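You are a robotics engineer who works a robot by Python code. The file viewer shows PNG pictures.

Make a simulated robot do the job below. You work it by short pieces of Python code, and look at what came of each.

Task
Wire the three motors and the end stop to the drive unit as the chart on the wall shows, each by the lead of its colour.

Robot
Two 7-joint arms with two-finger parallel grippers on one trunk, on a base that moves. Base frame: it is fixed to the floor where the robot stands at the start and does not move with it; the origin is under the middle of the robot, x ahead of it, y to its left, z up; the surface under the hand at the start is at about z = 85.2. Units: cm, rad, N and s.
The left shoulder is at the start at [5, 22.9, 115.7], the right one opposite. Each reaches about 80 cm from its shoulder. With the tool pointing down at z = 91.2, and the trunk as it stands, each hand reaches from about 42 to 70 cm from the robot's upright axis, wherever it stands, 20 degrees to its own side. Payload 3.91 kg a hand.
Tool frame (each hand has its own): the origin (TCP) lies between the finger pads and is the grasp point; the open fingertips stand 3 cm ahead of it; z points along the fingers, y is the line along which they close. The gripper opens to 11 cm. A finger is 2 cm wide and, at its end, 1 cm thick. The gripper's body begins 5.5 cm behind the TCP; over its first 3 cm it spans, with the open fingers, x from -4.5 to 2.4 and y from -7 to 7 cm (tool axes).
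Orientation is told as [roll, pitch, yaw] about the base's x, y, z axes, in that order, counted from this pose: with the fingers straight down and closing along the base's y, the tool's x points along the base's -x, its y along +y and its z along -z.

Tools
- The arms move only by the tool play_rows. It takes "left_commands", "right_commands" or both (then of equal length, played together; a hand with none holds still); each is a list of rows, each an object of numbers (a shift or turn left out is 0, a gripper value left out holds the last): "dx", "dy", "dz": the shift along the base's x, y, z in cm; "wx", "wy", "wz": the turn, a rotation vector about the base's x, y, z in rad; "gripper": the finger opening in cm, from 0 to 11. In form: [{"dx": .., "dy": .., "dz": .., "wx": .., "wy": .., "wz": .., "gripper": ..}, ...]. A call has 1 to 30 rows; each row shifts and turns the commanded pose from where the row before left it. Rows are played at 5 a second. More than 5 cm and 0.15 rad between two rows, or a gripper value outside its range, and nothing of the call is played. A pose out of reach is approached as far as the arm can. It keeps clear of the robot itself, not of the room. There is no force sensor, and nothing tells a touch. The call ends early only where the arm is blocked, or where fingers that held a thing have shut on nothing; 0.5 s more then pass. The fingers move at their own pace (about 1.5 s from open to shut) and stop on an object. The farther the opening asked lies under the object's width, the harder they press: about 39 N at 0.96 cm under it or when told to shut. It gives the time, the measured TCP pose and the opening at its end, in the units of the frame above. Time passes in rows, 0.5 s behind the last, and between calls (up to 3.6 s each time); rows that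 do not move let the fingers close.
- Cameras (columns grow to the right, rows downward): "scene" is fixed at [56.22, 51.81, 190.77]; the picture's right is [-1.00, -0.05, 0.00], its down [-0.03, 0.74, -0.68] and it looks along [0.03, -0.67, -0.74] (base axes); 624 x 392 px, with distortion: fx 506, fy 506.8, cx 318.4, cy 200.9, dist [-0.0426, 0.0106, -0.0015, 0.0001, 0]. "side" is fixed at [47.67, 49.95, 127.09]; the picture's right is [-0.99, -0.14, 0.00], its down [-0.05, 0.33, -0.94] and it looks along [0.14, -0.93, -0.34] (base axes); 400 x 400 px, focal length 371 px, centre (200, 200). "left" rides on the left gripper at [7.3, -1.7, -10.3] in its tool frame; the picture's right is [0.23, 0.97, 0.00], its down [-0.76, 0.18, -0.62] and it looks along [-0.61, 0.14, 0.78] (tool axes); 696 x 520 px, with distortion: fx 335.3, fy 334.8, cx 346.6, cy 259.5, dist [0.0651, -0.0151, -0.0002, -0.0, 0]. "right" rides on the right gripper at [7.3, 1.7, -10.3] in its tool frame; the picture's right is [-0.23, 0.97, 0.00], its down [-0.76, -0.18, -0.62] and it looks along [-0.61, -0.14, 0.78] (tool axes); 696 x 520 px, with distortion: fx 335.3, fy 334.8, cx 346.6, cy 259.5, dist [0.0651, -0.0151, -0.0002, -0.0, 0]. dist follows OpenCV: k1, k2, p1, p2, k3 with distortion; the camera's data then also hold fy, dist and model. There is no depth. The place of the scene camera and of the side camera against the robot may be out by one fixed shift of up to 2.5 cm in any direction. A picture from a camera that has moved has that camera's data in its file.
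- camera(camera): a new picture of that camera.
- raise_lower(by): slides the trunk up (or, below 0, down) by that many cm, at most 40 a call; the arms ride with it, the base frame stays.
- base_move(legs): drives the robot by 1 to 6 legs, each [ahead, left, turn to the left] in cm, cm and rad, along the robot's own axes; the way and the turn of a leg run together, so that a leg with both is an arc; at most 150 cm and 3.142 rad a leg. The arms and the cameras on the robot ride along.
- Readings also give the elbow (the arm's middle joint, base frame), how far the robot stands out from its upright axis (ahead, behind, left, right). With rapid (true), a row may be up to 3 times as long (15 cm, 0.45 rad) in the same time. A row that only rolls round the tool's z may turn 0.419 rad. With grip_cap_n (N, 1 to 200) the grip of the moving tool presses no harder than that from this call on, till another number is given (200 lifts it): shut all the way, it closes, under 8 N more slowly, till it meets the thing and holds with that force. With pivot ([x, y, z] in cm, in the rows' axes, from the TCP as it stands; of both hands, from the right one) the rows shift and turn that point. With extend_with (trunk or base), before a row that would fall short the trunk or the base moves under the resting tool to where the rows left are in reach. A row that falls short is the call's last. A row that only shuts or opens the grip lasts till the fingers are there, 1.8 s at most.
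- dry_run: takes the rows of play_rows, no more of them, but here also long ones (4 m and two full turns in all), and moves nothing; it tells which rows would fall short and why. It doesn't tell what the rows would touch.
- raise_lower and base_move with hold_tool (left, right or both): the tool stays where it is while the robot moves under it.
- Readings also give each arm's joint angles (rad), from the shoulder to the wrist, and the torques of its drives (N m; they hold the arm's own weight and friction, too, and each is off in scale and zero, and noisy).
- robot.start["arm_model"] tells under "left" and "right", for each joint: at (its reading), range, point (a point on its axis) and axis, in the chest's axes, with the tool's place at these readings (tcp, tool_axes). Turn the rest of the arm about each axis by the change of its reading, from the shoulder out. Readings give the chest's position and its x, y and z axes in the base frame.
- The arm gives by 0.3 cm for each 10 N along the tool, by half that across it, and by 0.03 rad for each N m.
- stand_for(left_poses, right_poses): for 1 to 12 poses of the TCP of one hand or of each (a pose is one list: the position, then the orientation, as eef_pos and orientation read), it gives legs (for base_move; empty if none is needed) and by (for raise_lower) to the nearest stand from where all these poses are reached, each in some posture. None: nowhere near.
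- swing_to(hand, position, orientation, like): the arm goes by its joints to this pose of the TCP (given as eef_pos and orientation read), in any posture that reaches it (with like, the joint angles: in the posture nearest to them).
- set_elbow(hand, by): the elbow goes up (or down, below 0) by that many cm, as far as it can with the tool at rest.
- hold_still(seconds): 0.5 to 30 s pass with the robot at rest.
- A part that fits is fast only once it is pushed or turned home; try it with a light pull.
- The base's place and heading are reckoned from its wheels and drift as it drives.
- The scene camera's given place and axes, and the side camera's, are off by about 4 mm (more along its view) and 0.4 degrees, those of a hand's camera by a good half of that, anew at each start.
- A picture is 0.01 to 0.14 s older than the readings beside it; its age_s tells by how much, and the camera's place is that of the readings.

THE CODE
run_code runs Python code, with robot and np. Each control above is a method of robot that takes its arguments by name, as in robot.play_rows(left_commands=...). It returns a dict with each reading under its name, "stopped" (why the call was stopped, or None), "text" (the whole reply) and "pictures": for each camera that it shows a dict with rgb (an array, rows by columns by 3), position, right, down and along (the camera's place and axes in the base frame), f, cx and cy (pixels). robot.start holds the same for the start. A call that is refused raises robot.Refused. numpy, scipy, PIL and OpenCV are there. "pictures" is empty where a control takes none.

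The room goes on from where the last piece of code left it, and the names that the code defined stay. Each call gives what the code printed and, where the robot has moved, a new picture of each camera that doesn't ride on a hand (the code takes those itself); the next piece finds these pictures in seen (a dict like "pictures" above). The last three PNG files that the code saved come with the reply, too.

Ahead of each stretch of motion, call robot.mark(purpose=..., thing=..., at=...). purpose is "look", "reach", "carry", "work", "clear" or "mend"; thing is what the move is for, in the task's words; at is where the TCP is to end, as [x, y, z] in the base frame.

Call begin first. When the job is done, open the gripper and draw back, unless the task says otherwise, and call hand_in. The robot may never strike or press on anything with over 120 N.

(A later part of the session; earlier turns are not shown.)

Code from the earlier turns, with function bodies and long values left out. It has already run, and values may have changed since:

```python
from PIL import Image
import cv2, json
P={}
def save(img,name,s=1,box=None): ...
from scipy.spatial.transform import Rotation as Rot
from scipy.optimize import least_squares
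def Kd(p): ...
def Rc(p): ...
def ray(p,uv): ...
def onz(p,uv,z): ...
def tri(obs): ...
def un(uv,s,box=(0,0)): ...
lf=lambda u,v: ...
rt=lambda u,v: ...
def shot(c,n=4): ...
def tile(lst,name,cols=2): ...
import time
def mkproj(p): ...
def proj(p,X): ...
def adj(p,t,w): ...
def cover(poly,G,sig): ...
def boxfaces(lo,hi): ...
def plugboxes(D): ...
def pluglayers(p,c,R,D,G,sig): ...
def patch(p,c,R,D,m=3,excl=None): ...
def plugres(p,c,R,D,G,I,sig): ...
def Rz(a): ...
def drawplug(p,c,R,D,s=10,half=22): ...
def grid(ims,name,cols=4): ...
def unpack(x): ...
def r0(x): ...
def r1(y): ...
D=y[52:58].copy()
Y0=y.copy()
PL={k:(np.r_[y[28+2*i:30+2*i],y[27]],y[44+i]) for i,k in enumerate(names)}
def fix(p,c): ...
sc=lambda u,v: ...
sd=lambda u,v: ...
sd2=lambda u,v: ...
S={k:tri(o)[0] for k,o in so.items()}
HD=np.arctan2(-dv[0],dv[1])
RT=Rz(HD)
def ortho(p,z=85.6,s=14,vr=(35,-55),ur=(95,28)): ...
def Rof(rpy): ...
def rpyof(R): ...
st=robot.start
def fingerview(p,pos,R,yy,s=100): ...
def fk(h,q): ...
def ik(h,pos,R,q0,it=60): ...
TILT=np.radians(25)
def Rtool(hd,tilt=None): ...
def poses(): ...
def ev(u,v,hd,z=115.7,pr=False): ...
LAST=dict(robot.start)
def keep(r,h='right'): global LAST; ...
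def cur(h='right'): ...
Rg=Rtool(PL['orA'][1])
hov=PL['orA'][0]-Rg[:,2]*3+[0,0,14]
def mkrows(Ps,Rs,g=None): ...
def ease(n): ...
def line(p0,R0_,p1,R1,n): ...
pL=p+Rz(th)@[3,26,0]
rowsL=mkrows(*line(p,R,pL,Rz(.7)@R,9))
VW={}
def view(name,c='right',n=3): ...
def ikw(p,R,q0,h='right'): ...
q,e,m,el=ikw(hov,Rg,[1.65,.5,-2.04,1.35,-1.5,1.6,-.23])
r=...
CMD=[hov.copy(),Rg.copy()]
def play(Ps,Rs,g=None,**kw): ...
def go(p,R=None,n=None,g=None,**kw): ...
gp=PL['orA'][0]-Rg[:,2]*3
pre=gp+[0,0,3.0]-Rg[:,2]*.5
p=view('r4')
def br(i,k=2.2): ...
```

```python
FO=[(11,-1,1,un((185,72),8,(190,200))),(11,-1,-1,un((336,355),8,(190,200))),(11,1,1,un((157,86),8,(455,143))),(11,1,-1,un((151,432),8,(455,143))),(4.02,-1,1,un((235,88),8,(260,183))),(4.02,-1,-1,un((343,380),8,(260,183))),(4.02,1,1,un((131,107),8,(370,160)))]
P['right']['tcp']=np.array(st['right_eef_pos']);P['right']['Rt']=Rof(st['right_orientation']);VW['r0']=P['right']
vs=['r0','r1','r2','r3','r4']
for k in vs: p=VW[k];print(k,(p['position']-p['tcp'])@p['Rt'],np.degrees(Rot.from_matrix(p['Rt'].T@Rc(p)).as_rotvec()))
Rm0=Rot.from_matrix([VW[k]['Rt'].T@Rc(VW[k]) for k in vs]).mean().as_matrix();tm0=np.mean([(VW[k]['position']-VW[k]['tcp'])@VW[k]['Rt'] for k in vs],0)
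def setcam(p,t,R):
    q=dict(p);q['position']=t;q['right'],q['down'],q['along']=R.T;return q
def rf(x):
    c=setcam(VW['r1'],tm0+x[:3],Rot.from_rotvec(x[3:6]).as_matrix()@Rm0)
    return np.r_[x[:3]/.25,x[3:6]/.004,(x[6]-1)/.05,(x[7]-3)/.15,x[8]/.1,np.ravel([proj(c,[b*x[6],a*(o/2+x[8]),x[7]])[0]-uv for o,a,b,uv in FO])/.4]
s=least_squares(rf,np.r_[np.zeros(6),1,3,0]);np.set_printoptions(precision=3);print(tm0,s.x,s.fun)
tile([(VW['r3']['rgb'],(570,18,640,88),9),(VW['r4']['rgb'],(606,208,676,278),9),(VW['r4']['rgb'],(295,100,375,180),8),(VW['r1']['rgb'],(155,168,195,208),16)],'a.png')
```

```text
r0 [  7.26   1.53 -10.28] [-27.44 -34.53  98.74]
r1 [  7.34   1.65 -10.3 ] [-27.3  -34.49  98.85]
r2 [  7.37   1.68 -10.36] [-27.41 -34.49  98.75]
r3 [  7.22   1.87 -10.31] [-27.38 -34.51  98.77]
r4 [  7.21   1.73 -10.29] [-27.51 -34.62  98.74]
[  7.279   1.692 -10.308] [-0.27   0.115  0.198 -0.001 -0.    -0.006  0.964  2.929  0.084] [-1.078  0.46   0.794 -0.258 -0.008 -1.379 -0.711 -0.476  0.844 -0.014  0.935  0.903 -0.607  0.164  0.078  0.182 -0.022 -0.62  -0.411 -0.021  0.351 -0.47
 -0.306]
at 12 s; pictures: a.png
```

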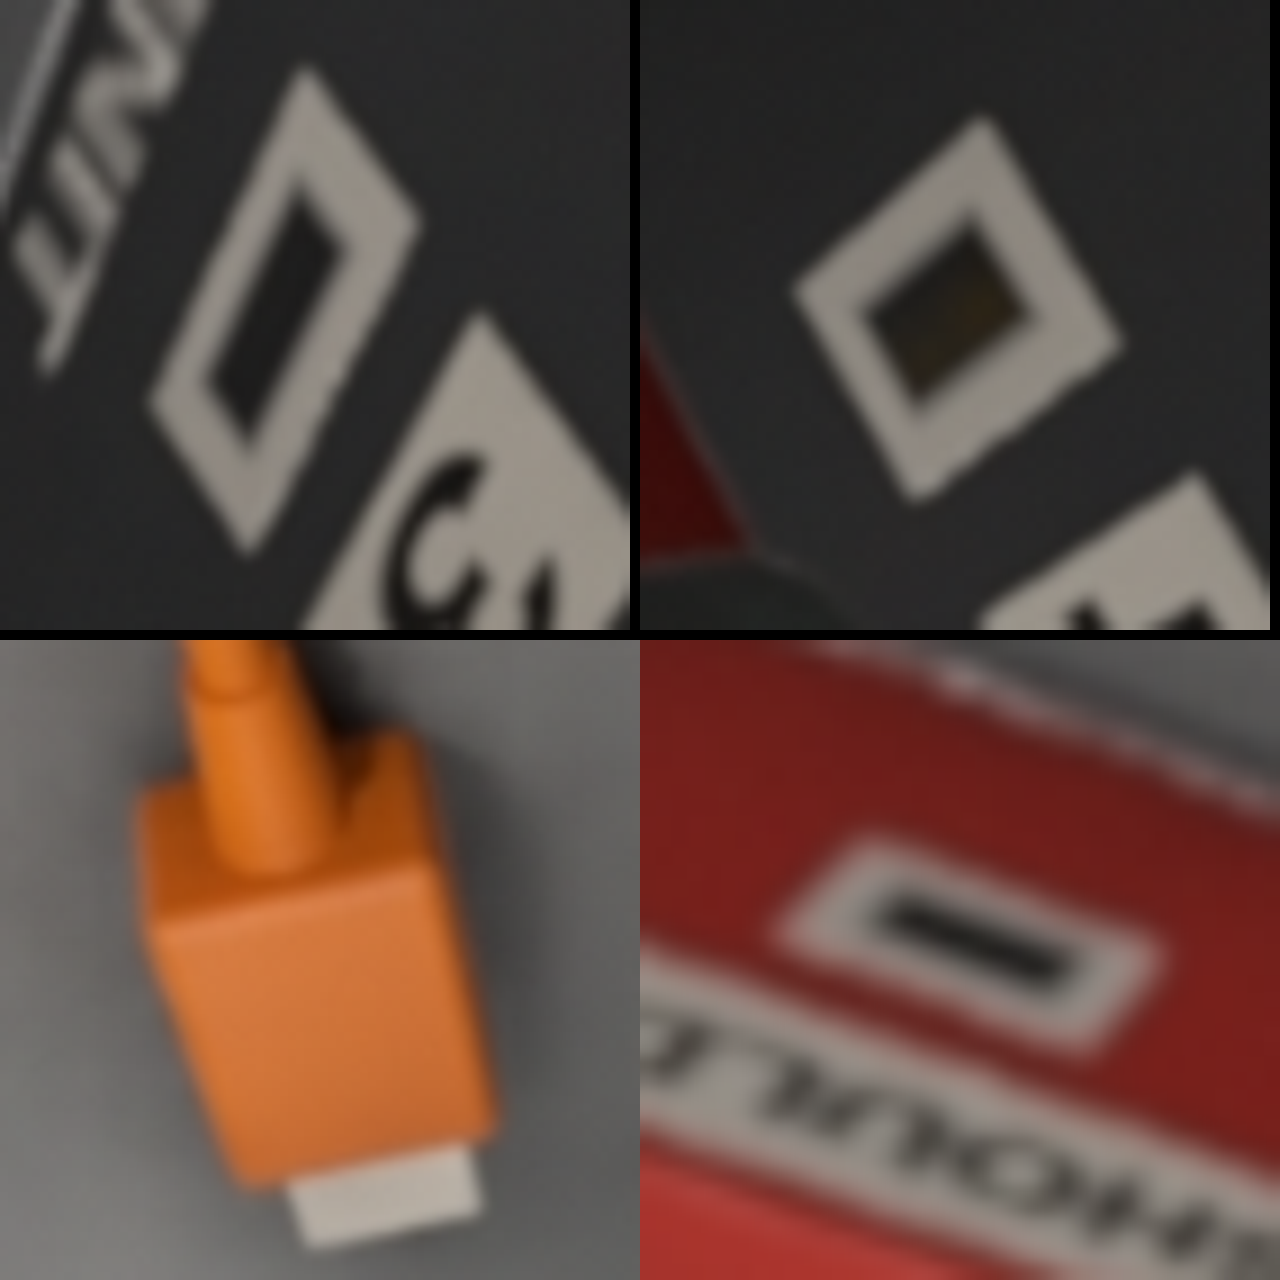

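```python
from scipy.sparse import lil_matrix
def rect(c,R,w,h,dx=0): return np.array([[dx,-w/2,-h/2],[dx,w/2,-h/2],[dx,w/2,h/2],[dx,-w/2,h/2]])@R.T+c
def sockpatch(p,c,R,B,excl=None):
    M=np.zeros(p['rgb'].shape[:2],np.uint8);cv2.fillConvexPoly(M,np.round(proj(p,rect(c,R,B[0]+1.2,B[1]+.9))).astype(np.int32),1)
    if excl is not None: M[excl]=0
    v,u=np.nonzero(M);return np.stack([u,v],1).astype(float),p['rgb'][v,u].astype(float)
def sockres(p,c,R,B,G,I,sig):
    f=mkproj(p);a=cover(f(rect(c,R,B[0],B[1])),G,sig);b=cover(f(rect(c,R,B[2],B[3])),G,sig)
    A=np.column_stack([1-a,a-b,b]);x=np.linalg.solve(A.T@A+1e-6*np.eye(3),A.T@I);return (A@x-I).ravel()
def drawsock(p,c,R,B,s=4,half=33):
    f=mkproj(p);u,v=np.round(f(c)[0]).astype(int);box=(u-half,v-half,u+half,v+half)
    im=np.array(Image.fromarray(p['rgb']).crop(box).resize((2*half*s,2*half*s),Image.BICUBIC))
    for q in(rect(c,R,*B[:2]),rect(c,R,*B[2:])): cv2.polylines(im,[np.round(((f(q)-box[:2]+.5)*s-.5)*16).astype(np.int32)],True,(0,255,255),1,cv2.LINE_AA,4)
    return im
def toolpose(p):
    R2=Rc(p)@Rm0.T;R=Rot.from_matrix([p['Rt'],R2]).mean().as_matrix()
    return (p['tcp']+p['position']-R@tm0)/2,R
sn=list(S)
# parameter table
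par={};val=[];sig_=[]
def addp(n,v,s):
    v=np.atleast_1d(np.array(v,float));par[n]=np.arange(len(val),len(val)+len(v));val.extend(v);sig_.extend(np.broadcast_to(s,v.shape))
addp('mount',np.zeros(6),[.25]*3+[.004]*3);addp('fing',[1,3,0],[.05,.1,.1]);addp('base',np.zeros(3),[.3,.3,.004]);addp('shift',Y0[:3],2)
for k in vs: addp(k,np.zeros(6),[.05]*3+[.0008]*3)
for k in('scene','side'): addp(k,np.zeros(6),[.4]*3+[.006]*3)
addp('z',85.72,.3);addp('D',D,.3);addp('B',[2.2,1.5,1.3,.65],.3);addp('sig',[.9,.66,.45],.2);addp('face',[HD,79.2,89.6],[.02,.5,.5])
for k in PL: addp(k,np.r_[PL[k][0][:2],PL[k][1]],[1,1,.2])
for k in sn: addp('s'+k,(S[k]@RT)[1],1)
v0=np.array(val);sig_=np.array(sig_);x0=v0.copy();x0[par['mount']]=s.x[:6];x0[par['scene']]=Y0[3:9];x0[par['side']]=Y0[9:15]
TP={k:toolpose(VW[k]) for k in vs}
def camx(x,k):
    e=x[par[k]]
    if k in('scene','side'): return adj(P[k],e[:3]+x[par['shift']],e[3:])
    t,R=TP[k];t=t+e[:3];R=Rot.from_rotvec(e[3:]).as_matrix()@R
    if k=='r0': b=x[par['base']];t=Rz(b[2])@t+[b[0],b[1],0];R=Rz(b[2])@R
    m=x[par['mount']];return setcam(VW[k],t+R@(tm0+m[:3]),R@Rot.from_rotvec(m[3:]).as_matrix()@Rm0)
def plx(x,k): a=x[par[k]];return np.r_[a[:2],x[par['z']]],Rz(a[2]),x[par['D']]
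def sox(x,k): a=x[par['face']];R=Rz(a[0]);return R@[a[1],x[par['s'+k]][0],a[2]],R,x[par['B']]
seenp={'r0':'blueA blueB yelA grA','r1':'yelB orA orB grA grB','r2':'yelB orA orB grA grB','r3':'orA orB yelA yelB blueA','r4':'orA orB yelA yelB','scene':' '.join(PL),'side':' '.join(PL)}
seens={'r1':'sh lift 1 2 3 4','r2':'sh 2 3 4','r3':'3 4 lift sh','r4':'4','side':' '.join(sn),'scene':' '.join(sn)}
blocks=[]
def dep(k): return [k]+(['shift'] if k in('scene','side') else ['mount']+(['base'] if k=='r0' else []))
si=lambda k:{'scene':1,'side':2}.get(k,0)
for k,l in seenp.items():
    for n in l.split():
        G,I=patch(camx(x0,k),*plx(x0,n),m=5);w=25*max(1,(len(G)/400)**.5)
        blocks.append((dep(k)+[n,'z','D','sig'],lambda x,k=k,n=n,G=G,I=I,w=w:plugres(camx(x,k),*plx(x,n),G,I,x[par['sig']][si(k)])/w/2))
for k,l in seens.items():
    for n in l.split():
        G,I=sockpatch(camx(x0,k),*sox(x0,n));w=25*max(1,(len(G)/400)**.5)*(2 if si(k) else 1)
        blocks.append((dep(k)+['s'+n,'face','B','sig'],lambda x,k=k,n=n,G=G,I=I,w=w:sockres(camx(x,k),*sox(x,n),G,I,x[par['sig']][si(k)])/w/2))
def fb(x):
    m=x[par['mount']];g=x[par['fing']];c=setcam(VW['r1'],tm0+m[:3],Rot.from_rotvec(m[3:]).as_matrix()@Rm0)
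    return np.ravel([proj(c,[b*g[0],a*(o/2+g[2]),g[1]])[0]-uv for o,a,b,uv in FO])/.4
blocks.append((['mount','fing'],fb))
def solve(x,it=8):
    for _ in range(it):
        H=np.diag(1/sig_**2);g=(x-v0)/sig_**2;cost=0
        for d,f in blocks:
            ix=np.concatenate([par[n] for n in d]);r=f(x);J=np.zeros((len(r),len(ix)))
            for j,i in enumerate(ix): y=x.copy();y[i]+=1e-5;J[:,j]=(f(y)-r)/1e-5
            H[np.ix_(ix,ix)]+=J.T@J;g[ix]+=J.T@r;cost+=r@r
        x=x-np.linalg.solve(H,g);print(round(cost,1),end=' ')
    return x,np.sqrt(np.diag(np.linalg.inv(H)))
t=time.time();X,SD=solve(x0,10);print(time.time()-t)
np.set_printoptions(precision=4)
for n in par: print(n,X[par[n]],SD[par[n]])
grid([drawplug(camx(X,k),*plx(X,n),3,44) for k in('r3','r4') for n in seenp[k].split()]+[drawsock(camx(X,k),*sox(X,n)) for k in('r1','r3','r4') for n in seens[k].split()],'a.png',5)
```

```text
10467.9 7705.0 5869.9 4828.5 4156.8 3532.3 3155.6 3059.8 3047.5 3032.4 16.953721284866333
mount [-0.4113  0.1229  0.2575 -0.0011  0.0084 -0.0036] [0.0275 0.0185 0.0876 0.0007 0.0009 0.0013]
fing [0.9563 2.9968 0.0693] [0.0078 0.0852 0.015 ]
base [ 0.0449 -0.1354  0.0057] [0.0905 0.0958 0.0014]
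shift [-1.2944 -0.545  -1.8687] [0.3355 0.3287 0.3309]
r0 [ 0.0012 -0.0038 -0.0284 -0.0002  0.      0.0002] [0.0494 0.0494 0.0413 0.0007 0.0008 0.0008]
r1 [-0.0172  0.061  -0.0565 -0.0001  0.0002  0.0007] [0.0354 0.0351 0.032  0.0006 0.0007 0.0006]
r2 [ 0.0532 -0.0334  0.0595  0.0002 -0.0003 -0.0003] [0.0354 0.035  0.0318 0.0006 0.0007 0.0006]
r3 [-0.0086  0.0804  0.144   0.0003 -0.002   0.0001] [0.0334 0.033  0.0285 0.0007 0.0007 0.0006]
r4 [-0.0291 -0.1023 -0.1115 -0.0003  0.001  -0.001 ] [0.0323 0.0327 0.0369 0.0007 0.0006 0.0006]
scene [-0.0608  0.1995  0.0729 -0.0008  0.0039  0.0058] [0.3149 0.2928 0.301  0.0018 0.0026 0.0015]
side [ 0.0419 -0.2058 -0.0866  0.0011  0.0008  0.0023] [0.3125 0.2919 0.2992 0.0008 0.0011 0.0014]
z [85.541] [0.0764]
D [2.1592 1.6684 1.0619 0.9652 1.204  0.4916] [0.0111 0.0103 0.0143 0.0105 0.0132 0.0186]
B [2.2639 1.6963 1.4308 0.6606] [0.0169 0.0169 0.0216 0.0202]
sig [1.0836 0.7077 0.4521] [0.027  0.0499 0.0341]
face [-0.2668 79.1895 89.4416] [0.0013 0.0481 0.0778]
blueA [ 43.9183 -52.641   -2.3762] [0.0475 0.0542 0.0147]
blueB [ 38.4718 -46.8302  -2.3864] [0.0515 0.0546 0.0174]
yelA [ 40.4421 -34.8607   2.3832] [0.041  0.041  0.0108]
yelB [ 47.2453 -30.0825   2.4318] [0.0333 0.0361 0.0074]
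orA [ 58.7609 -26.4168  -1.8468] [0.0322 0.0398 0.0063]
orB [ 51.0351 -24.0797  -1.8609] [0.0337 0.0399 0.0056]
grA [ 48.219  -12.1528   3.2241] [0.0445 0.0564 0.0098]
grB [48.7872 -3.6152  3.1979] [0.0525 0.0698 0.0102]
selbow [14.6025] [0.1134]
send [3.9148] [0.1096]
s1 [-5.6995] [0.0949]
s2 [-10.2794] [0.091]
s3 [-14.8595] [0.0884]
s4 [-19.4249] [0.0882]
slift [-29.025] [0.0917]
ssh [-39.7452] [0.0977]
at 12 s; pictures: a.png
```

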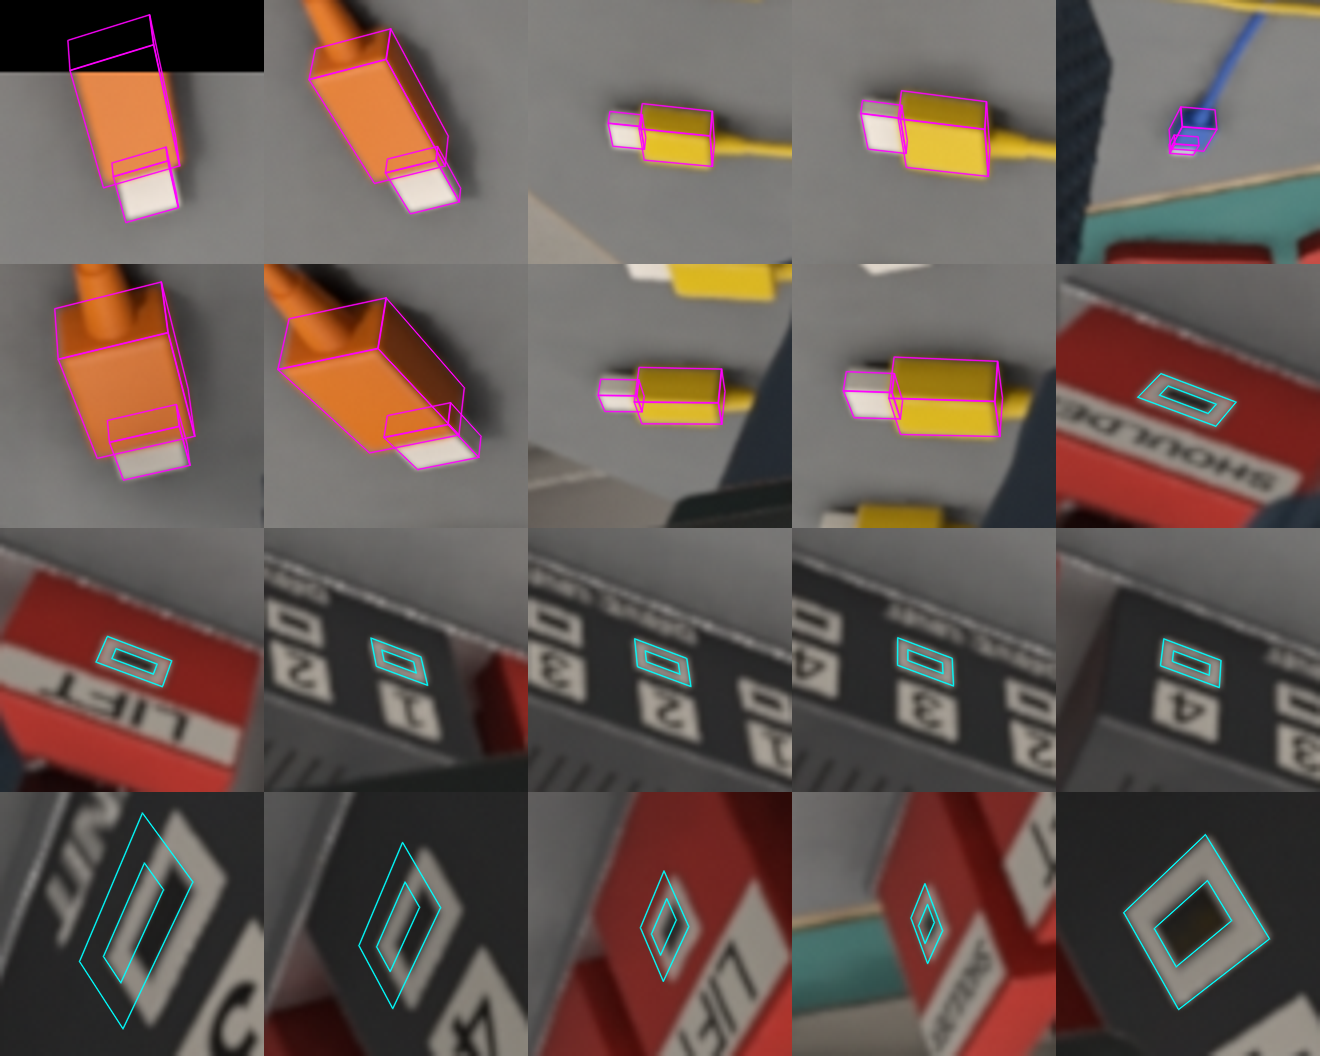

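```python
def build(x0,skip=()):
    global blocks
    blocks=[(['mount','fing'],fb)]
    for k,l in seenp.items():
        for n in l.split():
            G,I=patch(camx(x0,k),*plx(x0,n),m=4);w=25*max(1,(len(G)/400)**.5)
            blocks.append((dep(k)+[n,'z','D','sig'],lambda x,k=k,n=n,G=G,I=I,w=w:plugres(camx(x,k),*plx(x,n),G,I,x[par['sig']][si(k)])/w/2))
    for k,l in seens.items():
        if k in skip: continue
        for n in l.split():
            G,I=sockpatch(camx(x0,k),*sox(x0,n));w=25*max(1,(len(G)/400)**.5)*(2 if si(k) else 1)
            blocks.append((dep(k)+['s'+n,'face','B','sig'],lambda x,k=k,n=n,G=G,I=I,w=w:sockres(camx(x,k),*sox(x,n),G,I,x[par['sig']][si(k)])/w/2))
build(X,['r3'])
for n,uv in{'3':(1203,107),'4':(1141,233),'lift':(1065,393),'sh':(1018,493)}.items(): blocks.append((dep('r3')+['s'+n,'face'],lambda x,n=n,uv=uv:(proj(camx(x,'r3'),sox(x,n)[0])[0]-un(uv,2))/.6))
X,SD=solve(X,6);build(X);X,SD=solve(X,8);print()
for n in par: print(n,X[par[n]],SD[par[n]])
grid([drawplug(camx(X,k),*plx(X,n),3,44) for k in('r3','r4') for n in seenp[k].split()]+[drawsock(camx(X,k),*sox(X,n)) for k in('r1','r3','r4') for n in seens[k].split()],'a.png',5)
```

```text
1688.6 1257.6 1252.9 1252.6 1252.6 1252.6 1378.0 1297.5 1295.6 1295.5 1295.5 1295.5 1295.5 1295.5 
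mount [-0.2687  0.0971  0.2549 -0.0024 -0.0002 -0.0053] [0.027  0.0184 0.0874 0.0007 0.0008 0.0013]
fing [0.9641 2.9835 0.0832] [0.0079 0.0851 0.015 ]
base [ 0.0602 -0.0577  0.0042] [0.0899 0.0948 0.0014]
shift [-0.9951 -0.4436 -1.3797] [0.3354 0.3285 0.3307]
r0 [ 0.0017 -0.0016 -0.0366 -0.0002  0.0001  0.0002] [0.0494 0.0494 0.0409 0.0007 0.0008 0.0008]
r1 [-0.0373  0.0476 -0.0434  0.      0.0001  0.0001] [0.035  0.0348 0.0315 0.0006 0.0007 0.0005]
r2 [ 0.0336 -0.049   0.082   0.0002 -0.0005 -0.0008] [0.035  0.0347 0.0314 0.0006 0.0007 0.0005]
r3 [-0.0405  0.0662 -0.0421 -0.0002 -0.0002 -0.0001] [0.033  0.0325 0.0282 0.0007 0.0006 0.0006]
r4 [ 0.0348 -0.0709  0.0364  0.0004 -0.0001  0.0007] [0.0321 0.0325 0.0365 0.0007 0.0006 0.0006]
scene [0.0204 0.1107 0.098  0.0009 0.0057 0.0052] [0.3159 0.2926 0.3021 0.0018 0.0026 0.0015]
side [-0.0273 -0.1129 -0.0921  0.0026  0.0019  0.0017] [0.3134 0.2917 0.3003 0.0007 0.0011 0.0014]
z [85.8225] [0.0754]
D [2.1454 1.6551 1.0242 0.9564 1.1937 0.4762] [0.0104 0.0098 0.0132 0.0097 0.0128 0.017 ]
B [2.2723 1.7128 1.3724 0.7252] [0.0125 0.0128 0.0184 0.0174]
sig [1.0056 0.6685 0.4372] [0.0242 0.0494 0.033 ]
face [-0.2701 79.3665 89.7087] [0.0013 0.0475 0.0766]
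blueA [ 44.0233 -52.5499  -2.3659] [0.0462 0.0531 0.0137]
blueB [ 38.5932 -46.7534  -2.3812] [0.0502 0.0534 0.0165]
yelA [ 40.601  -34.8026   2.3756] [0.0403 0.0405 0.0104]
yelB [ 47.4081 -30.001    2.4307] [0.0325 0.0358 0.0073]
orA [ 58.8493 -26.3123  -1.8565] [0.0318 0.0393 0.0059]
orB [ 51.1871 -24.0174  -1.8633] [0.0329 0.0396 0.0051]
grA [ 48.3585 -12.074    3.2323] [0.0438 0.0562 0.0095]
grB [48.9228 -3.5123  3.2119] [0.0518 0.0696 0.0101]
selbow [14.9932] [0.1117]
send [4.3082] [0.1076]
s1 [-5.2455] [0.092]
s2 [-9.8376] [0.0883]
s3 [-14.4147] [0.0855]
s4 [-19.0107] [0.0855]
slift [-28.6049] [0.0884]
ssh [-39.2786] [0.0941]
at 12 s; pictures: a.png
```

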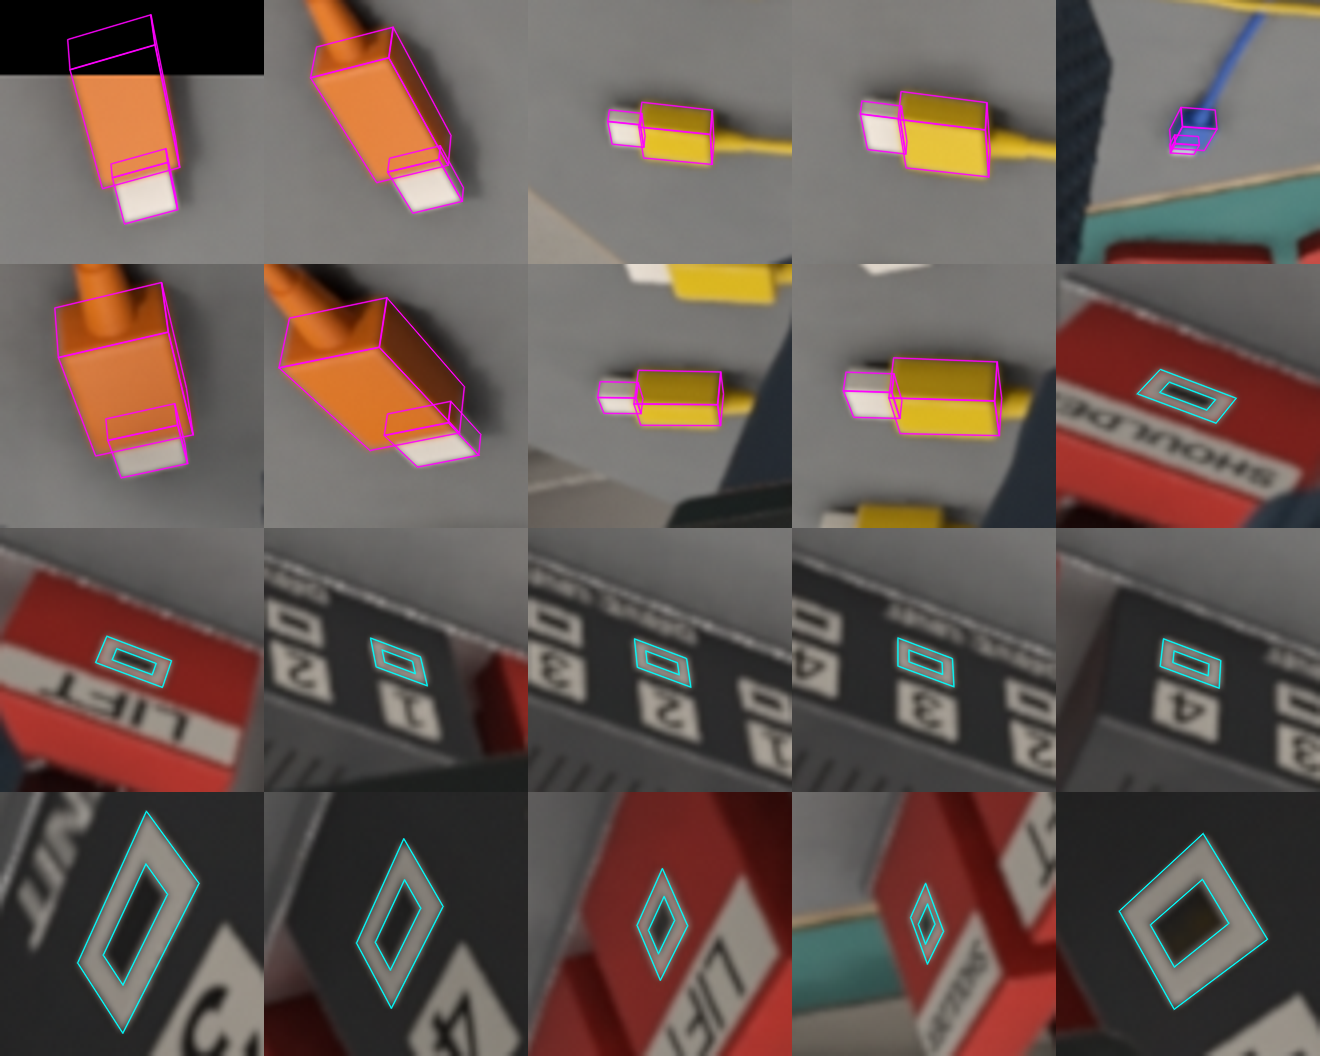

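```python
np.set_printoptions(precision=3)
HD=X[par['face']][0];RT=Rz(HD);UF,ZS=X[par['face']][1:];ZP=X[par['z']][0];D=X[par['D']].copy();B=X[par['B']].copy()
S={k:sox(X,k)[0] for k in sn};PL={k:(plx(X,k)[0],X[par[k]][2]) for k in PL}
m=X[par['mount']];TM=tm0+m[:3];RM=Rot.from_rotvec(m[3:]).as_matrix()@Rm0
C={k:camx(X,k) for k in('scene','side')}
def fixed(c,n=3):
    p,_=shot(c,n);q=dict(C[c]);q['rgb']=p['rgb'];return q
def hand(name=None,n=3):
    p=view(name or 'v%d'%len(VW),n=n);t,R=toolpose(p);q=setcam(p,t+R@TM,R@RM);q['t'],q['R']=t,R;return q
def graspose(c,hd,a=-.1,dz=.04):
    R=Rtool(hd);return c+Rz(hd)@[a,0,dz]-R[:,2]*3,R
gp,Rg=graspose(*PL['orA'])
print('true-cmd now',(TP['r4'][0]+X[par['r4']][:3]-CMD[0])@RT)
robot.mark(purpose='reach',thing='orange lead',at=gp.tolist())
Ps,Rs=line(CMD[0],CMD[1],gp,Rg,4)
play(Ps+[gp]*2,Rs+[Rg]*2,[3.5,3.0,3.0,3.0,3.0,0])
p=hand('g_orA');save(p['rgb'],'a.png',5,(240,100,440,300));save(fixed('side')['rgb'],'b.png',10,(160,200,250,280))
```

```text
true-cmd now [ 0.147 -0.17   0.053]
t 14.2 stop None right [59.4, -25.1, 88.5] [63.944 -8.338 88.5  ] [0.002, -0.435, -1.856] open 1.59 
 q [1.765, 0.824, -2.189, 1.539, -1.517, 1.529, -0.23] tau [14.15, -0.18, 4.64, -1.16, -0.12, 0.32, 0.0] chest [3.92, -8.52, 115.73] elbow [ 54.867 -25.658 119.07 ]
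 err(table) [ 0.186 -0.052 -0.081] [ 0.075 -0.105  0.076]
at 14 s; pictures: scene, side, a.png, b.png
```

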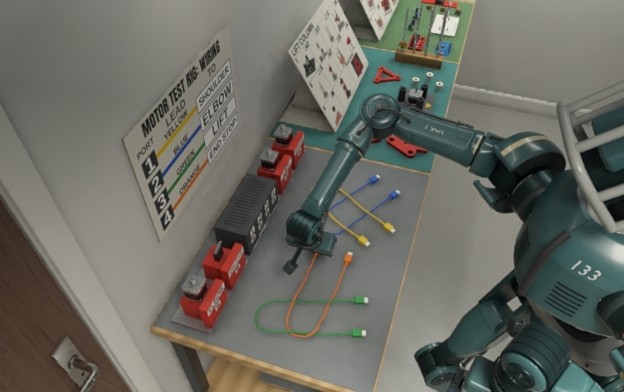

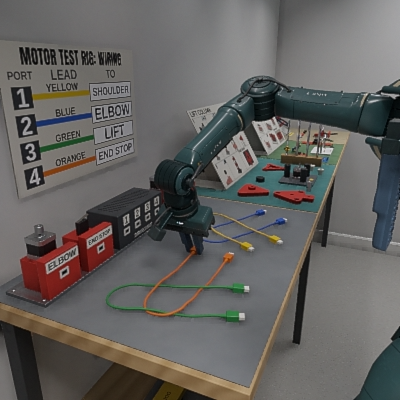

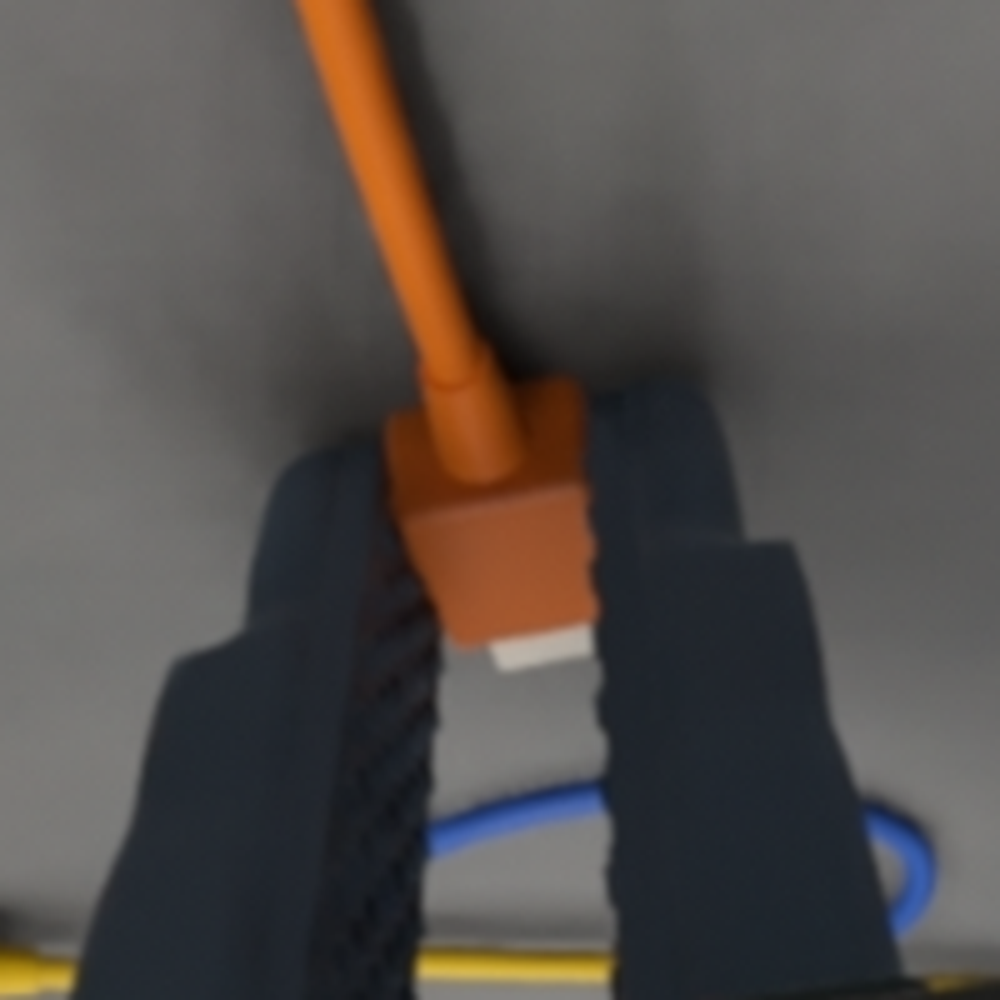

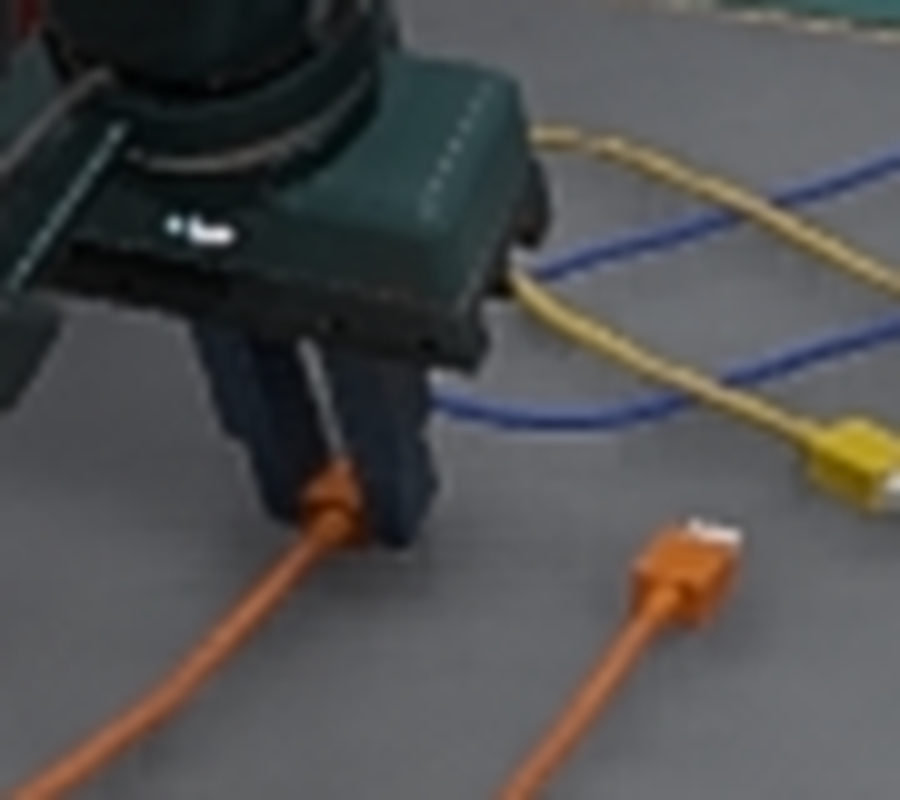

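```python
from scipy.interpolate import PchipInterpolator, CubicSpline
RP0=Rtool(0).T   # plug axes in the tool frame
def toolcam(p): return setcam(p,TM,RM)
def fingcover(pc,op,sgn,G,sig=1.):
    y0=op/2+.03;f=mkproj(pc)
    pts=f(np.array([[x,sgn*y,z] for x in(-.97,.97) for y,z in((y0,2.98),(y0+1.1,2.98),(y0,-4),(y0+1.8,-4))]))
    return cover(cv2.convexHull(pts.astype(np.float32))[:,0].astype(float),G,sig)
def inhand(p,c0,show=True,R0p=None):
    R0p=RP0 if R0p is None else R0p
    pc=toolcam(p);x=np.r_[c0,0,0,0]
    pr=np.array([.3,.05,.3,.02,.15,.02])
    for rep in range(2):
        G,I=patch(pc,x[:3],R0p@Rot.from_rotvec(x[3:]).as_matrix(),D,4);ff=fingcover(pc,p['open'],1,G,2.);k=ff<.1;G=G[k];I=I[k];fbk=fingcover(pc,p['open'],-1,G);g=(G-G.mean(0))/20
        def res(x):
            A,T=pluglayers(pc,x[:3],R0p@Rot.from_rotvec(x[3:]).as_matrix(),D,G,1.);Tb=T*(1-fbk)
            A=np.column_stack([A,T*fbk,Tb,Tb*g[:,0],Tb*g[:,1],A[:,5]*g[:,0],A[:,5]*g[:,1]])
            c=np.linalg.solve(A.T@A+1e-3*np.eye(A.shape[1]),A.T@I)
            return np.r_[(A@c-I).ravel()/40,(x-np.r_[c0,0,0,0])/pr]
        s=least_squares(res,x,diff_step=None,max_nfev=25);x=s.x
    Rp=R0p@Rot.from_rotvec(x[3:]).as_matrix()
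    print('in hand',x[:3],'d(plug axes)',(x[:3]-c0)@RP0,'rot',np.degrees(x[3:]),'sd',np.sqrt(np.diag(np.linalg.inv(s.jac.T@s.jac))),round(s.cost))
    return x[:3],Rp,drawplug(pc,x[:3],Rp,D,7,50)
p=VW['g_orA'];t,R=toolpose(p);c0=(PL['orA'][0]-t)@R;print(c0);c0[1]=0
cH,RH,im=inhand(p,c0)
def path(way,off,step=3.5,rstep=.13,minn=4):
    # way: (u,v,z,heading deg in the table frame[,tilt deg]) of the tool point 'off'
    W=np.array([list(w)+[np.degrees(TILT)]*(5-len(w)) for w in way],float)
    d=np.maximum(np.linalg.norm(np.diff(W[:,:3],axis=0),axis=1)/step,np.linalg.norm(np.radians(np.diff(W[:,3:],axis=0)),axis=1)/rstep);s=np.r_[0,np.cumsum(d+1e-3)]
    f=PchipInterpolator(s,W);n=max(minn,int(np.ceil(s[-1]))+1)
    while True:
        w=np.ones(n);w[0]=w[-1]=.45;w[1]=w[-2]=.8;a=np.r_[0,np.cumsum(w)]/w.sum()*s[-1];Q=f(a)
        Rs=[Rtool(HD+np.radians(q[3]),np.radians(q[4])) for q in Q];Ps=[RT@q[:3]-R@off for q,R in zip(Q,Rs)]
        Ps[0]=CMD[0].copy();Rs[0]=CMD[1].copy()
        if max(np.linalg.norm(np.diff(Ps,axis=0),axis=1))<4.9 and max(Rot.from_matrix(Rs[i+1]@Rs[i].T).magnitude() for i in range(n))<.149: return Ps,Rs
        n+=1
def here(off,near=0):
    e=rpyof(CMD[1]);h=np.degrees(e[2]-HD);h=(h-near+180)%360-180+near
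    return list((CMD[0]+CMD[1]@off)@RT)+[h,-np.degrees(e[1])]
def dry(Ps,Rs):
    k=int(np.ceil((len(Ps)-1)/30));ix=sorted(set(list(range(0,len(Ps),k))+[len(Ps)-1]))
    t=robot.dry_run(right_commands=mkrows([Ps[i] for i in ix],[Rs[i] for i in ix]))['text'];print(len(Ps)-1,'rows:',t);return t.startswith('every row')
SV={k:(S[k]@RT)[1] for k in S};NOSE=D[0]/2+D[3]
h=here(cH,-90);print(h)
Ps,Rs=path([h,(h[0]+.3,h[1],h[2]+3,h[3]+3),(69,-2,91,-40),(UF-NOSE-2.0,SV['end'],ZS,0)],cH)
if dry(Ps,Rs):
    robot.mark(purpose='carry',thing='orange lead to the end stop',at=Ps[-1].tolist())
    play(Ps,Rs)
    p=hand('s_end');save(p['rgb'],'a.png',2)
    c2,R2,im2=inhand(p,c0)
    grid([im,im2,drawsock(p,S['end'],RT,B,7,50)],'b.png')
```

```text
[-0.048 -0.189  3.016]
in hand [-0.289 -0.055  3.421] d(plug axes) [ 0.39  -0.055 -0.266] rot [ 0.357 -0.605  0.253] sd [0.053 0.018 0.092 0.011 0.006 0.004] 83
[np.float64(63.6769334380709), np.float64(-9.992233302983992), np.float64(85.60290832813789), np.float64(-90.89049640227546), np.float64(25.00000000000001)]
15 rows: every row is in reach
t 17.8 stop None right [72.2, -15.5, 92.67] [73.718  4.33  92.67 ] [-0.001, -0.437, -0.267] open 1.59 
 q [1.78, 0.7, -2.11, 1.372, -1.782, 1.112, -1.712] tau [15.5, -1.65, 5.42, -1.08, -0.4, -0.02, 0.03] chest [3.96, -8.57, 115.83] elbow [ 54.997 -21.555 120.11 ]
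 err(table) [ 0.089 -0.033 -0.017] [-0.052 -0.038  0.156]
in hand [-0.103  0.017  3.172] d(plug axes) [ 0.116  0.017 -0.118] rot [-0.874 -1.131 -0.542] sd [0.045 0.015 0.081 0.01  0.008 0.004] 240
at 18 s; pictures: scene, side, a.png
```

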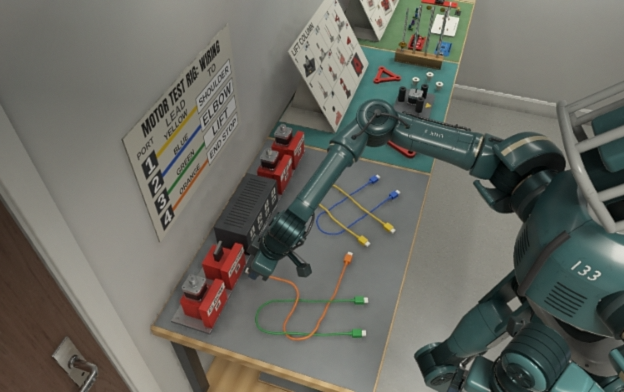

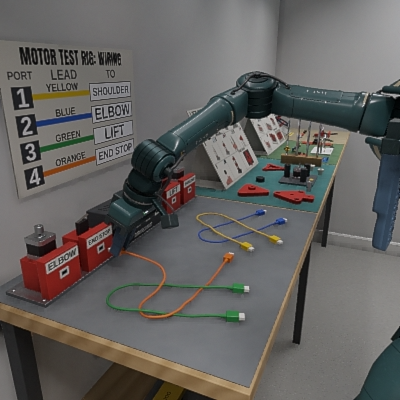

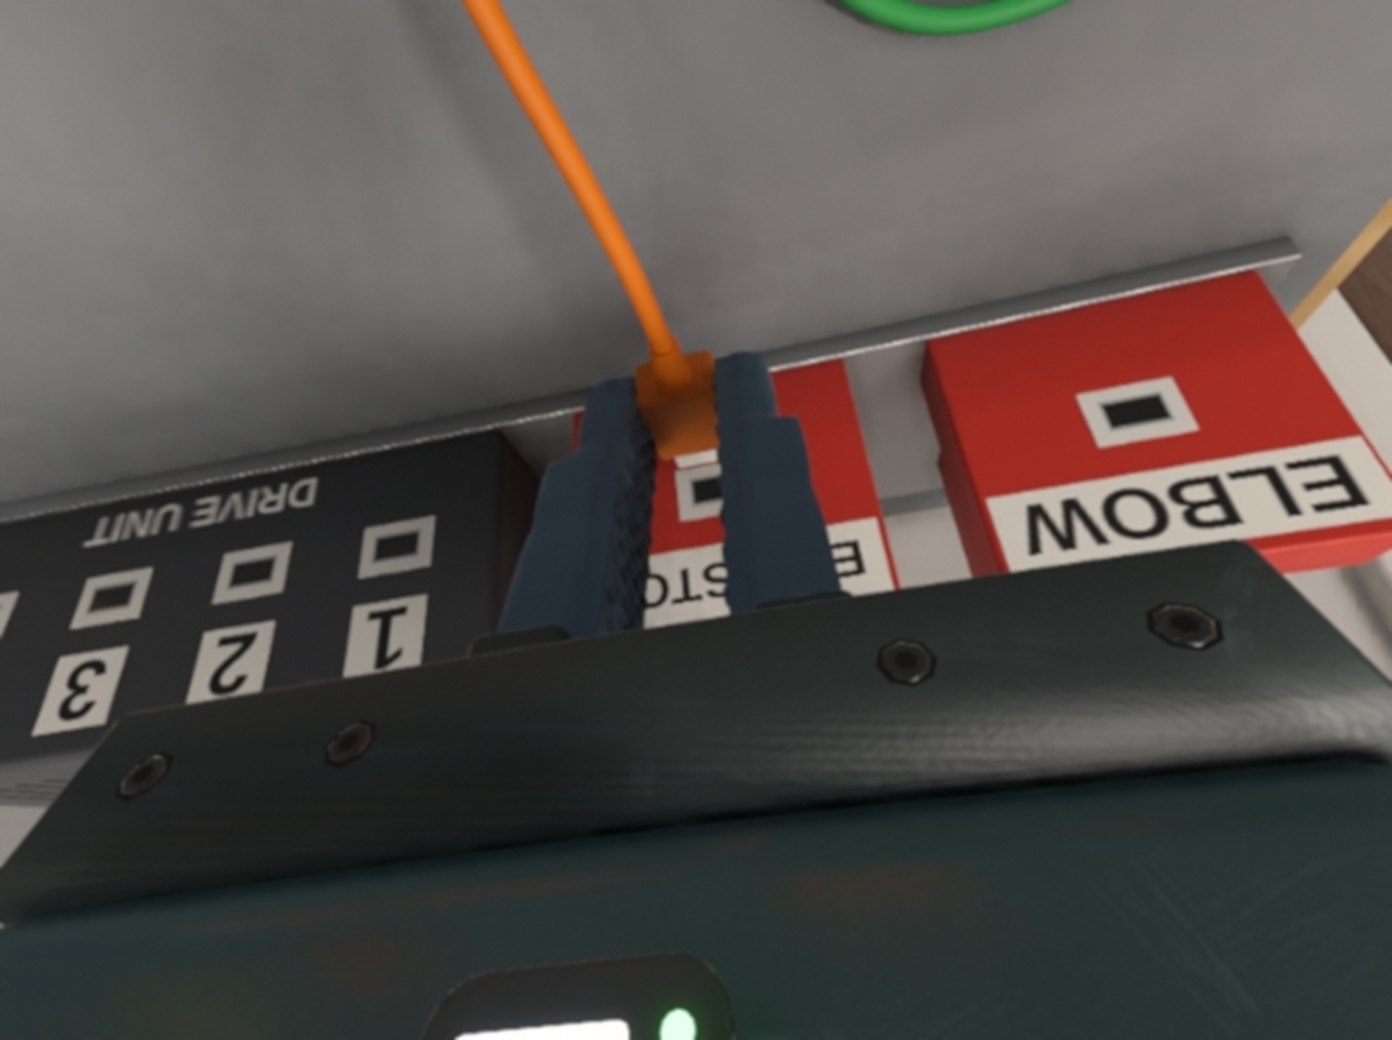

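```python
def inhand(p,c0,R0p=None,pr=(.2,.03,.02,.01,.1,.01)):
    R0p=RP0 if R0p is None else R0p
    pc=toolcam(p);x=np.zeros(6);pr=np.array(pr)
    po=lambda x:(c0+RP0@x[:3],R0p@Rot.from_rotvec(x[3:]).as_matrix())
    for rep in range(2):
        G,I=patch(pc,*po(x),D,3);ff=fingcover(pc,p['open'],1,G,2.);k=ff<.1;G=G[k];I=I[k];fbk=fingcover(pc,p['open'],-1,G);g=(G-G.mean(0))/20
        def res(x):
            A,T=pluglayers(pc,*po(x),D,G,1.);Tb=T*(1-fbk)
            A=np.column_stack([A,T*fbk,Tb,Tb*g[:,0],Tb*g[:,1],A[:,5]*g[:,0],A[:,5]*g[:,1]])
            c=np.linalg.solve(A.T@A+1e-3*np.eye(A.shape[1]),A.T@I)
            return np.r_[(A@c-I).ravel()/50,x/pr]
        s=least_squares(res,x+1e-4,max_nfev=30);x=s.x
    c,Rp=po(x)
    print('in hand',c,'d(plug axes)',x[:3],'rot',np.degrees(x[3:]),'sd',np.sqrt(np.diag(np.linalg.inv(s.jac.T@s.jac))),round(s.cost))
    return c,Rp,drawplug(pc,c,Rp,D,6,50)
def gn(res,x,it=12):
    for _ in range(it):
        r=res(x);J=np.array([(res(x+1e-5*e)-r)/1e-5 for e in np.eye(len(x))]).T;d=np.linalg.solve(J.T@J,J.T@r);x=x-d
        if np.abs(d).max()<2e-4:break
    return x,r@r,np.sqrt(np.diag(np.linalg.inv(J.T@J)))
def rigfit(p,tgt,others,cH,RH):
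    pc=toolcam(p);PT={}
    for n in [tgt]+others:
        G,I=sockpatch(p,S[n],RT,B)
        if len(G)==0: continue
        k=(fingcover(pc,p['open'],1,G,2.5)<.08)&(fingcover(pc,p['open'],-1,G,2.5)<.08)&(pluglayers(pc,cH,RH,D,G,2.5)[1]>.92)&(G[:,1]<365-.156*G[:,0])
        if k.sum()>100: PT[n]=(G[k],I[k])
    ns=list(PT);pr=np.r_[[.1]*3,[.002]*3,[.04]*len(ns)]
    def so(x,n): Q=Rot.from_rotvec(x[3:6]).as_matrix();return S[tgt]+RT@x[:3]+Q@(S[n]-S[tgt]+RT[:,1]*(x[6+ns.index(n)] if n in ns else 0)),Q@RT
    x=np.zeros(len(pr))
    for sg in(2.5,1.): x,c,sd=gn(lambda x:np.concatenate([x/pr]+[sockres(p,*so(x,n),B,*PT[n],sg)/80 for n in ns]),x)
    print('rig',ns,x[:3],np.degrees(x[3:6])@RT,x[6:],'sd',sd[:3],round(c))
    c,R=so(x,tgt);nose=p['t']+p['R']@(cH+RH[:,0]*NOSE);e=(c-nose)@RT
    print('socket - nose (table axes)',e,'turn',np.degrees(Rot.from_matrix(R@(p['R']@RH).T).as_rotvec())@RT)
    return e,[drawsock(p,*so(x,n),B,6,50) for n in ns]
print('height at grasp: tcp',VW['g_orA']['tcp'][2],'avg',toolpose(VW['g_orA'])[0][2],'cmd',gp[2])
cH,RH,im=inhand(VW['g_orA'],c0);c2,R2,im2=inhand(p,c0)
e,ims=rigfit(p,'end',['elbow','1','2','3'],cH,RH)
grid([im,im2]+ims[:4],'b.png',3)
```

```text
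height at grasp: tcp 88.5 avg 88.53580920080316 cmd 88.58146909330857
in hand [-0.071  0.014  3.043] d(plug axes) [ 0.032  0.014 -0.015] rot [0.107 0.532 0.138] sd [0.028 0.008 0.019 0.008 0.005 0.004] 56
in hand [-0.02   0.042  3.014] d(plug axes) [-0.026  0.042 -0.01 ] rot [-0.301 -0.36  -0.486] sd [0.027 0.009 0.019 0.008 0.006 0.005] 128
rig ['end', 'elbow', '1', '2', '3'] [ 0.059  0.019 -0.092] [-0.024 -0.146 -0.146] [ 0.043  0.103 -0.038 -0.044 -0.061] sd [0.023 0.022 0.013] 153
socket - nose (table axes) [ 2.301 -0.011 -0.306] turn [-0.082 -0.731 -0.45 ]
at 18 s; pictures: b.png
```

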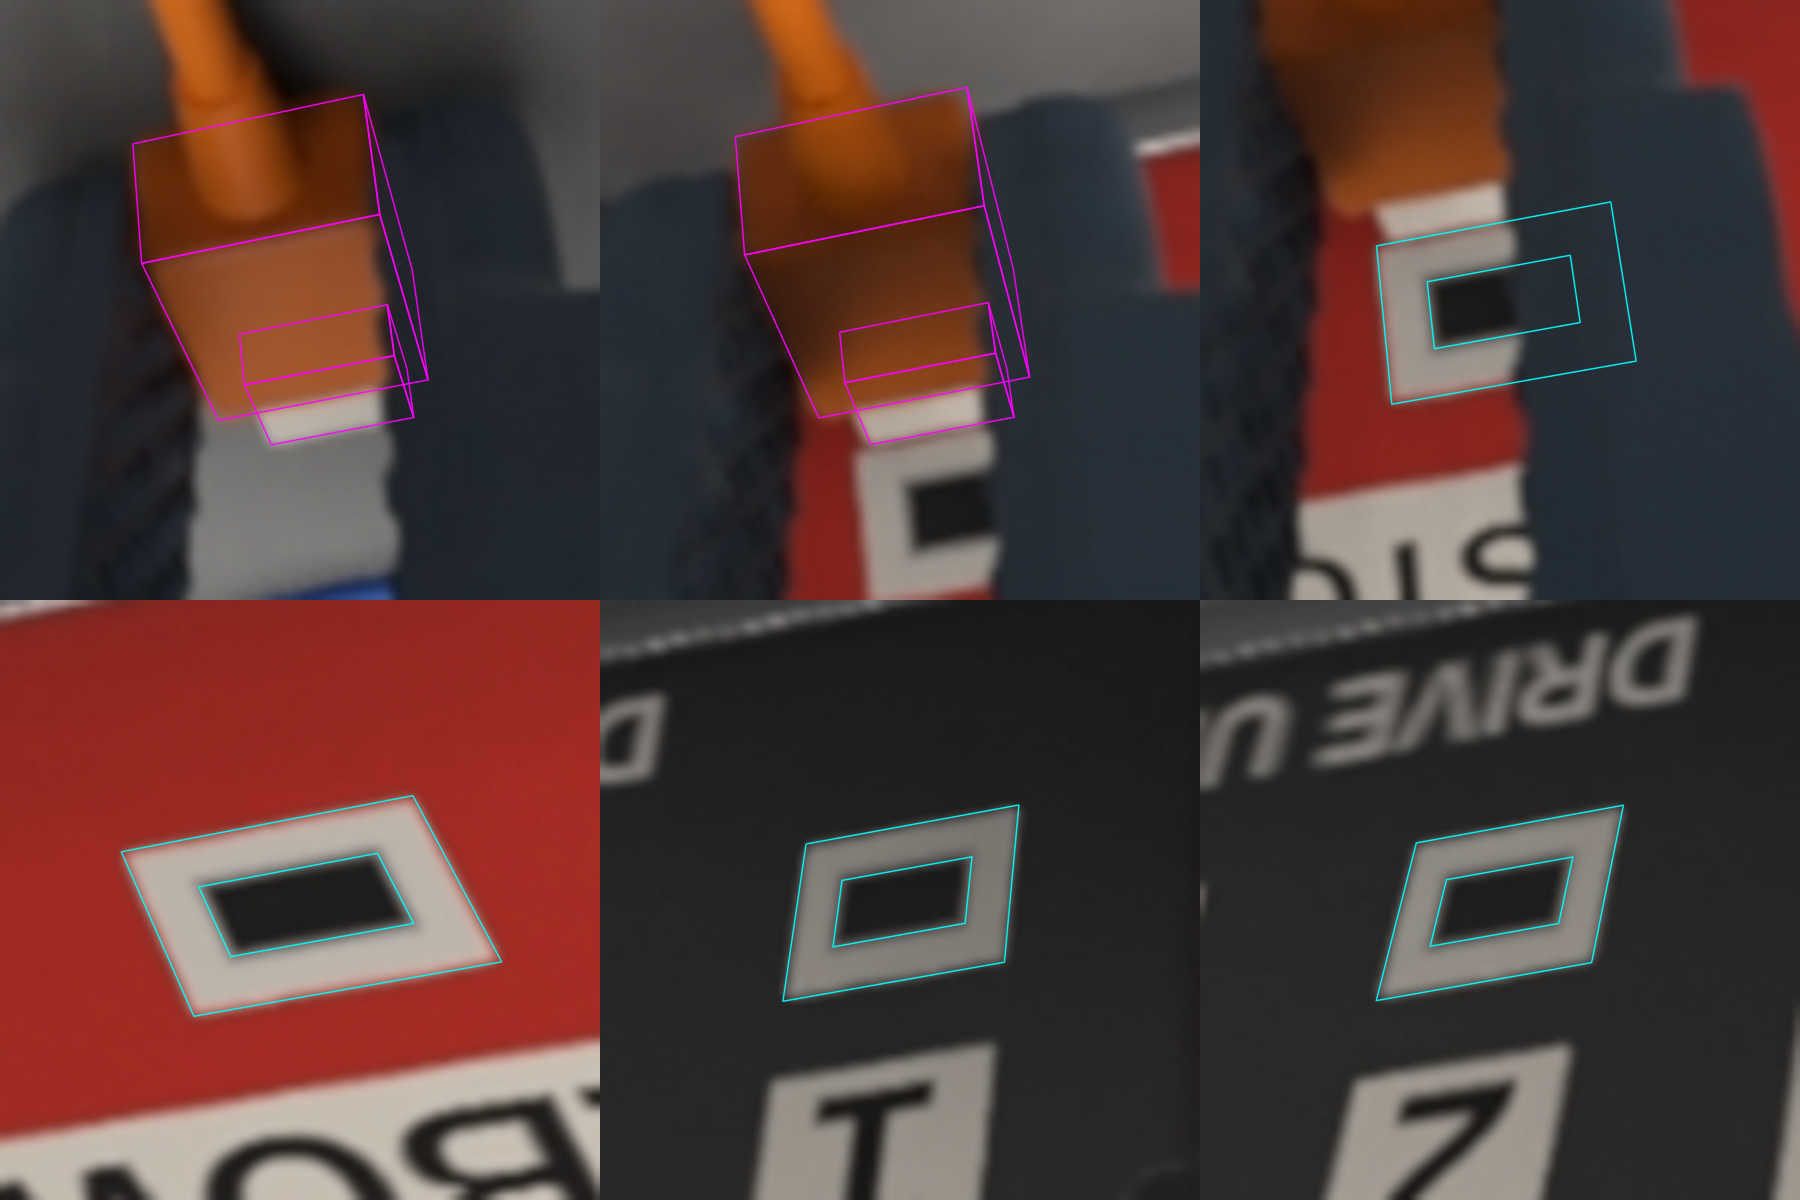

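```python
RH=RP0.copy();cH=np.array([-.05,.02,3.03])
tp=CMD[0]+RT@[1.95,-.01,-.26]
robot.mark(purpose='carry',thing='orange lead to the end stop',at=tp.tolist())
go(tp,n=3)
p=hand('s_end2')
e,ims=rigfit(p,'end',['elbow','1','2','3'],cH,RH)
grid([drawplug(toolcam(p),cH,RH,D,6,50),np.array(Image.fromarray(p['rgb']).crop((315,195,375,255)).resize((600,600),Image.BICUBIC))]+ims[:4],'b.png',3)
save(fixed('side')['rgb'],'a.png',12,(75,205,155,285))
```

```text
t 18.9 stop None right [74.13, -16.0, 92.48] [75.711  4.363 92.48 ] [-0.001, -0.433, -0.267] open 1.59 
 q [1.754, 0.679, -2.098, 1.274, -1.754, 1.094, -1.787] tau [15.55, -0.61, 5.1, -1.35, -0.39, -0.26, 0.02] chest [3.97, -8.57, 115.83] elbow [ 54.902 -20.875 119.48 ]
 err(table) [0.132 0.01  0.053] [-0.052  0.191  0.156]
rig ['end', 'elbow', '1', '2', '3'] [ 0.06   0.052 -0.078] [-0.018 -0.147 -0.139] [ 0.017  0.124 -0.034 -0.041 -0.057] sd [0.02  0.025 0.013] 138
socket - nose (table axes) [ 0.344 -0.016 -0.158] turn [-0.003 -0.268 -0.281]
at 19 s; pictures: scene, side, b.png, a.png
```

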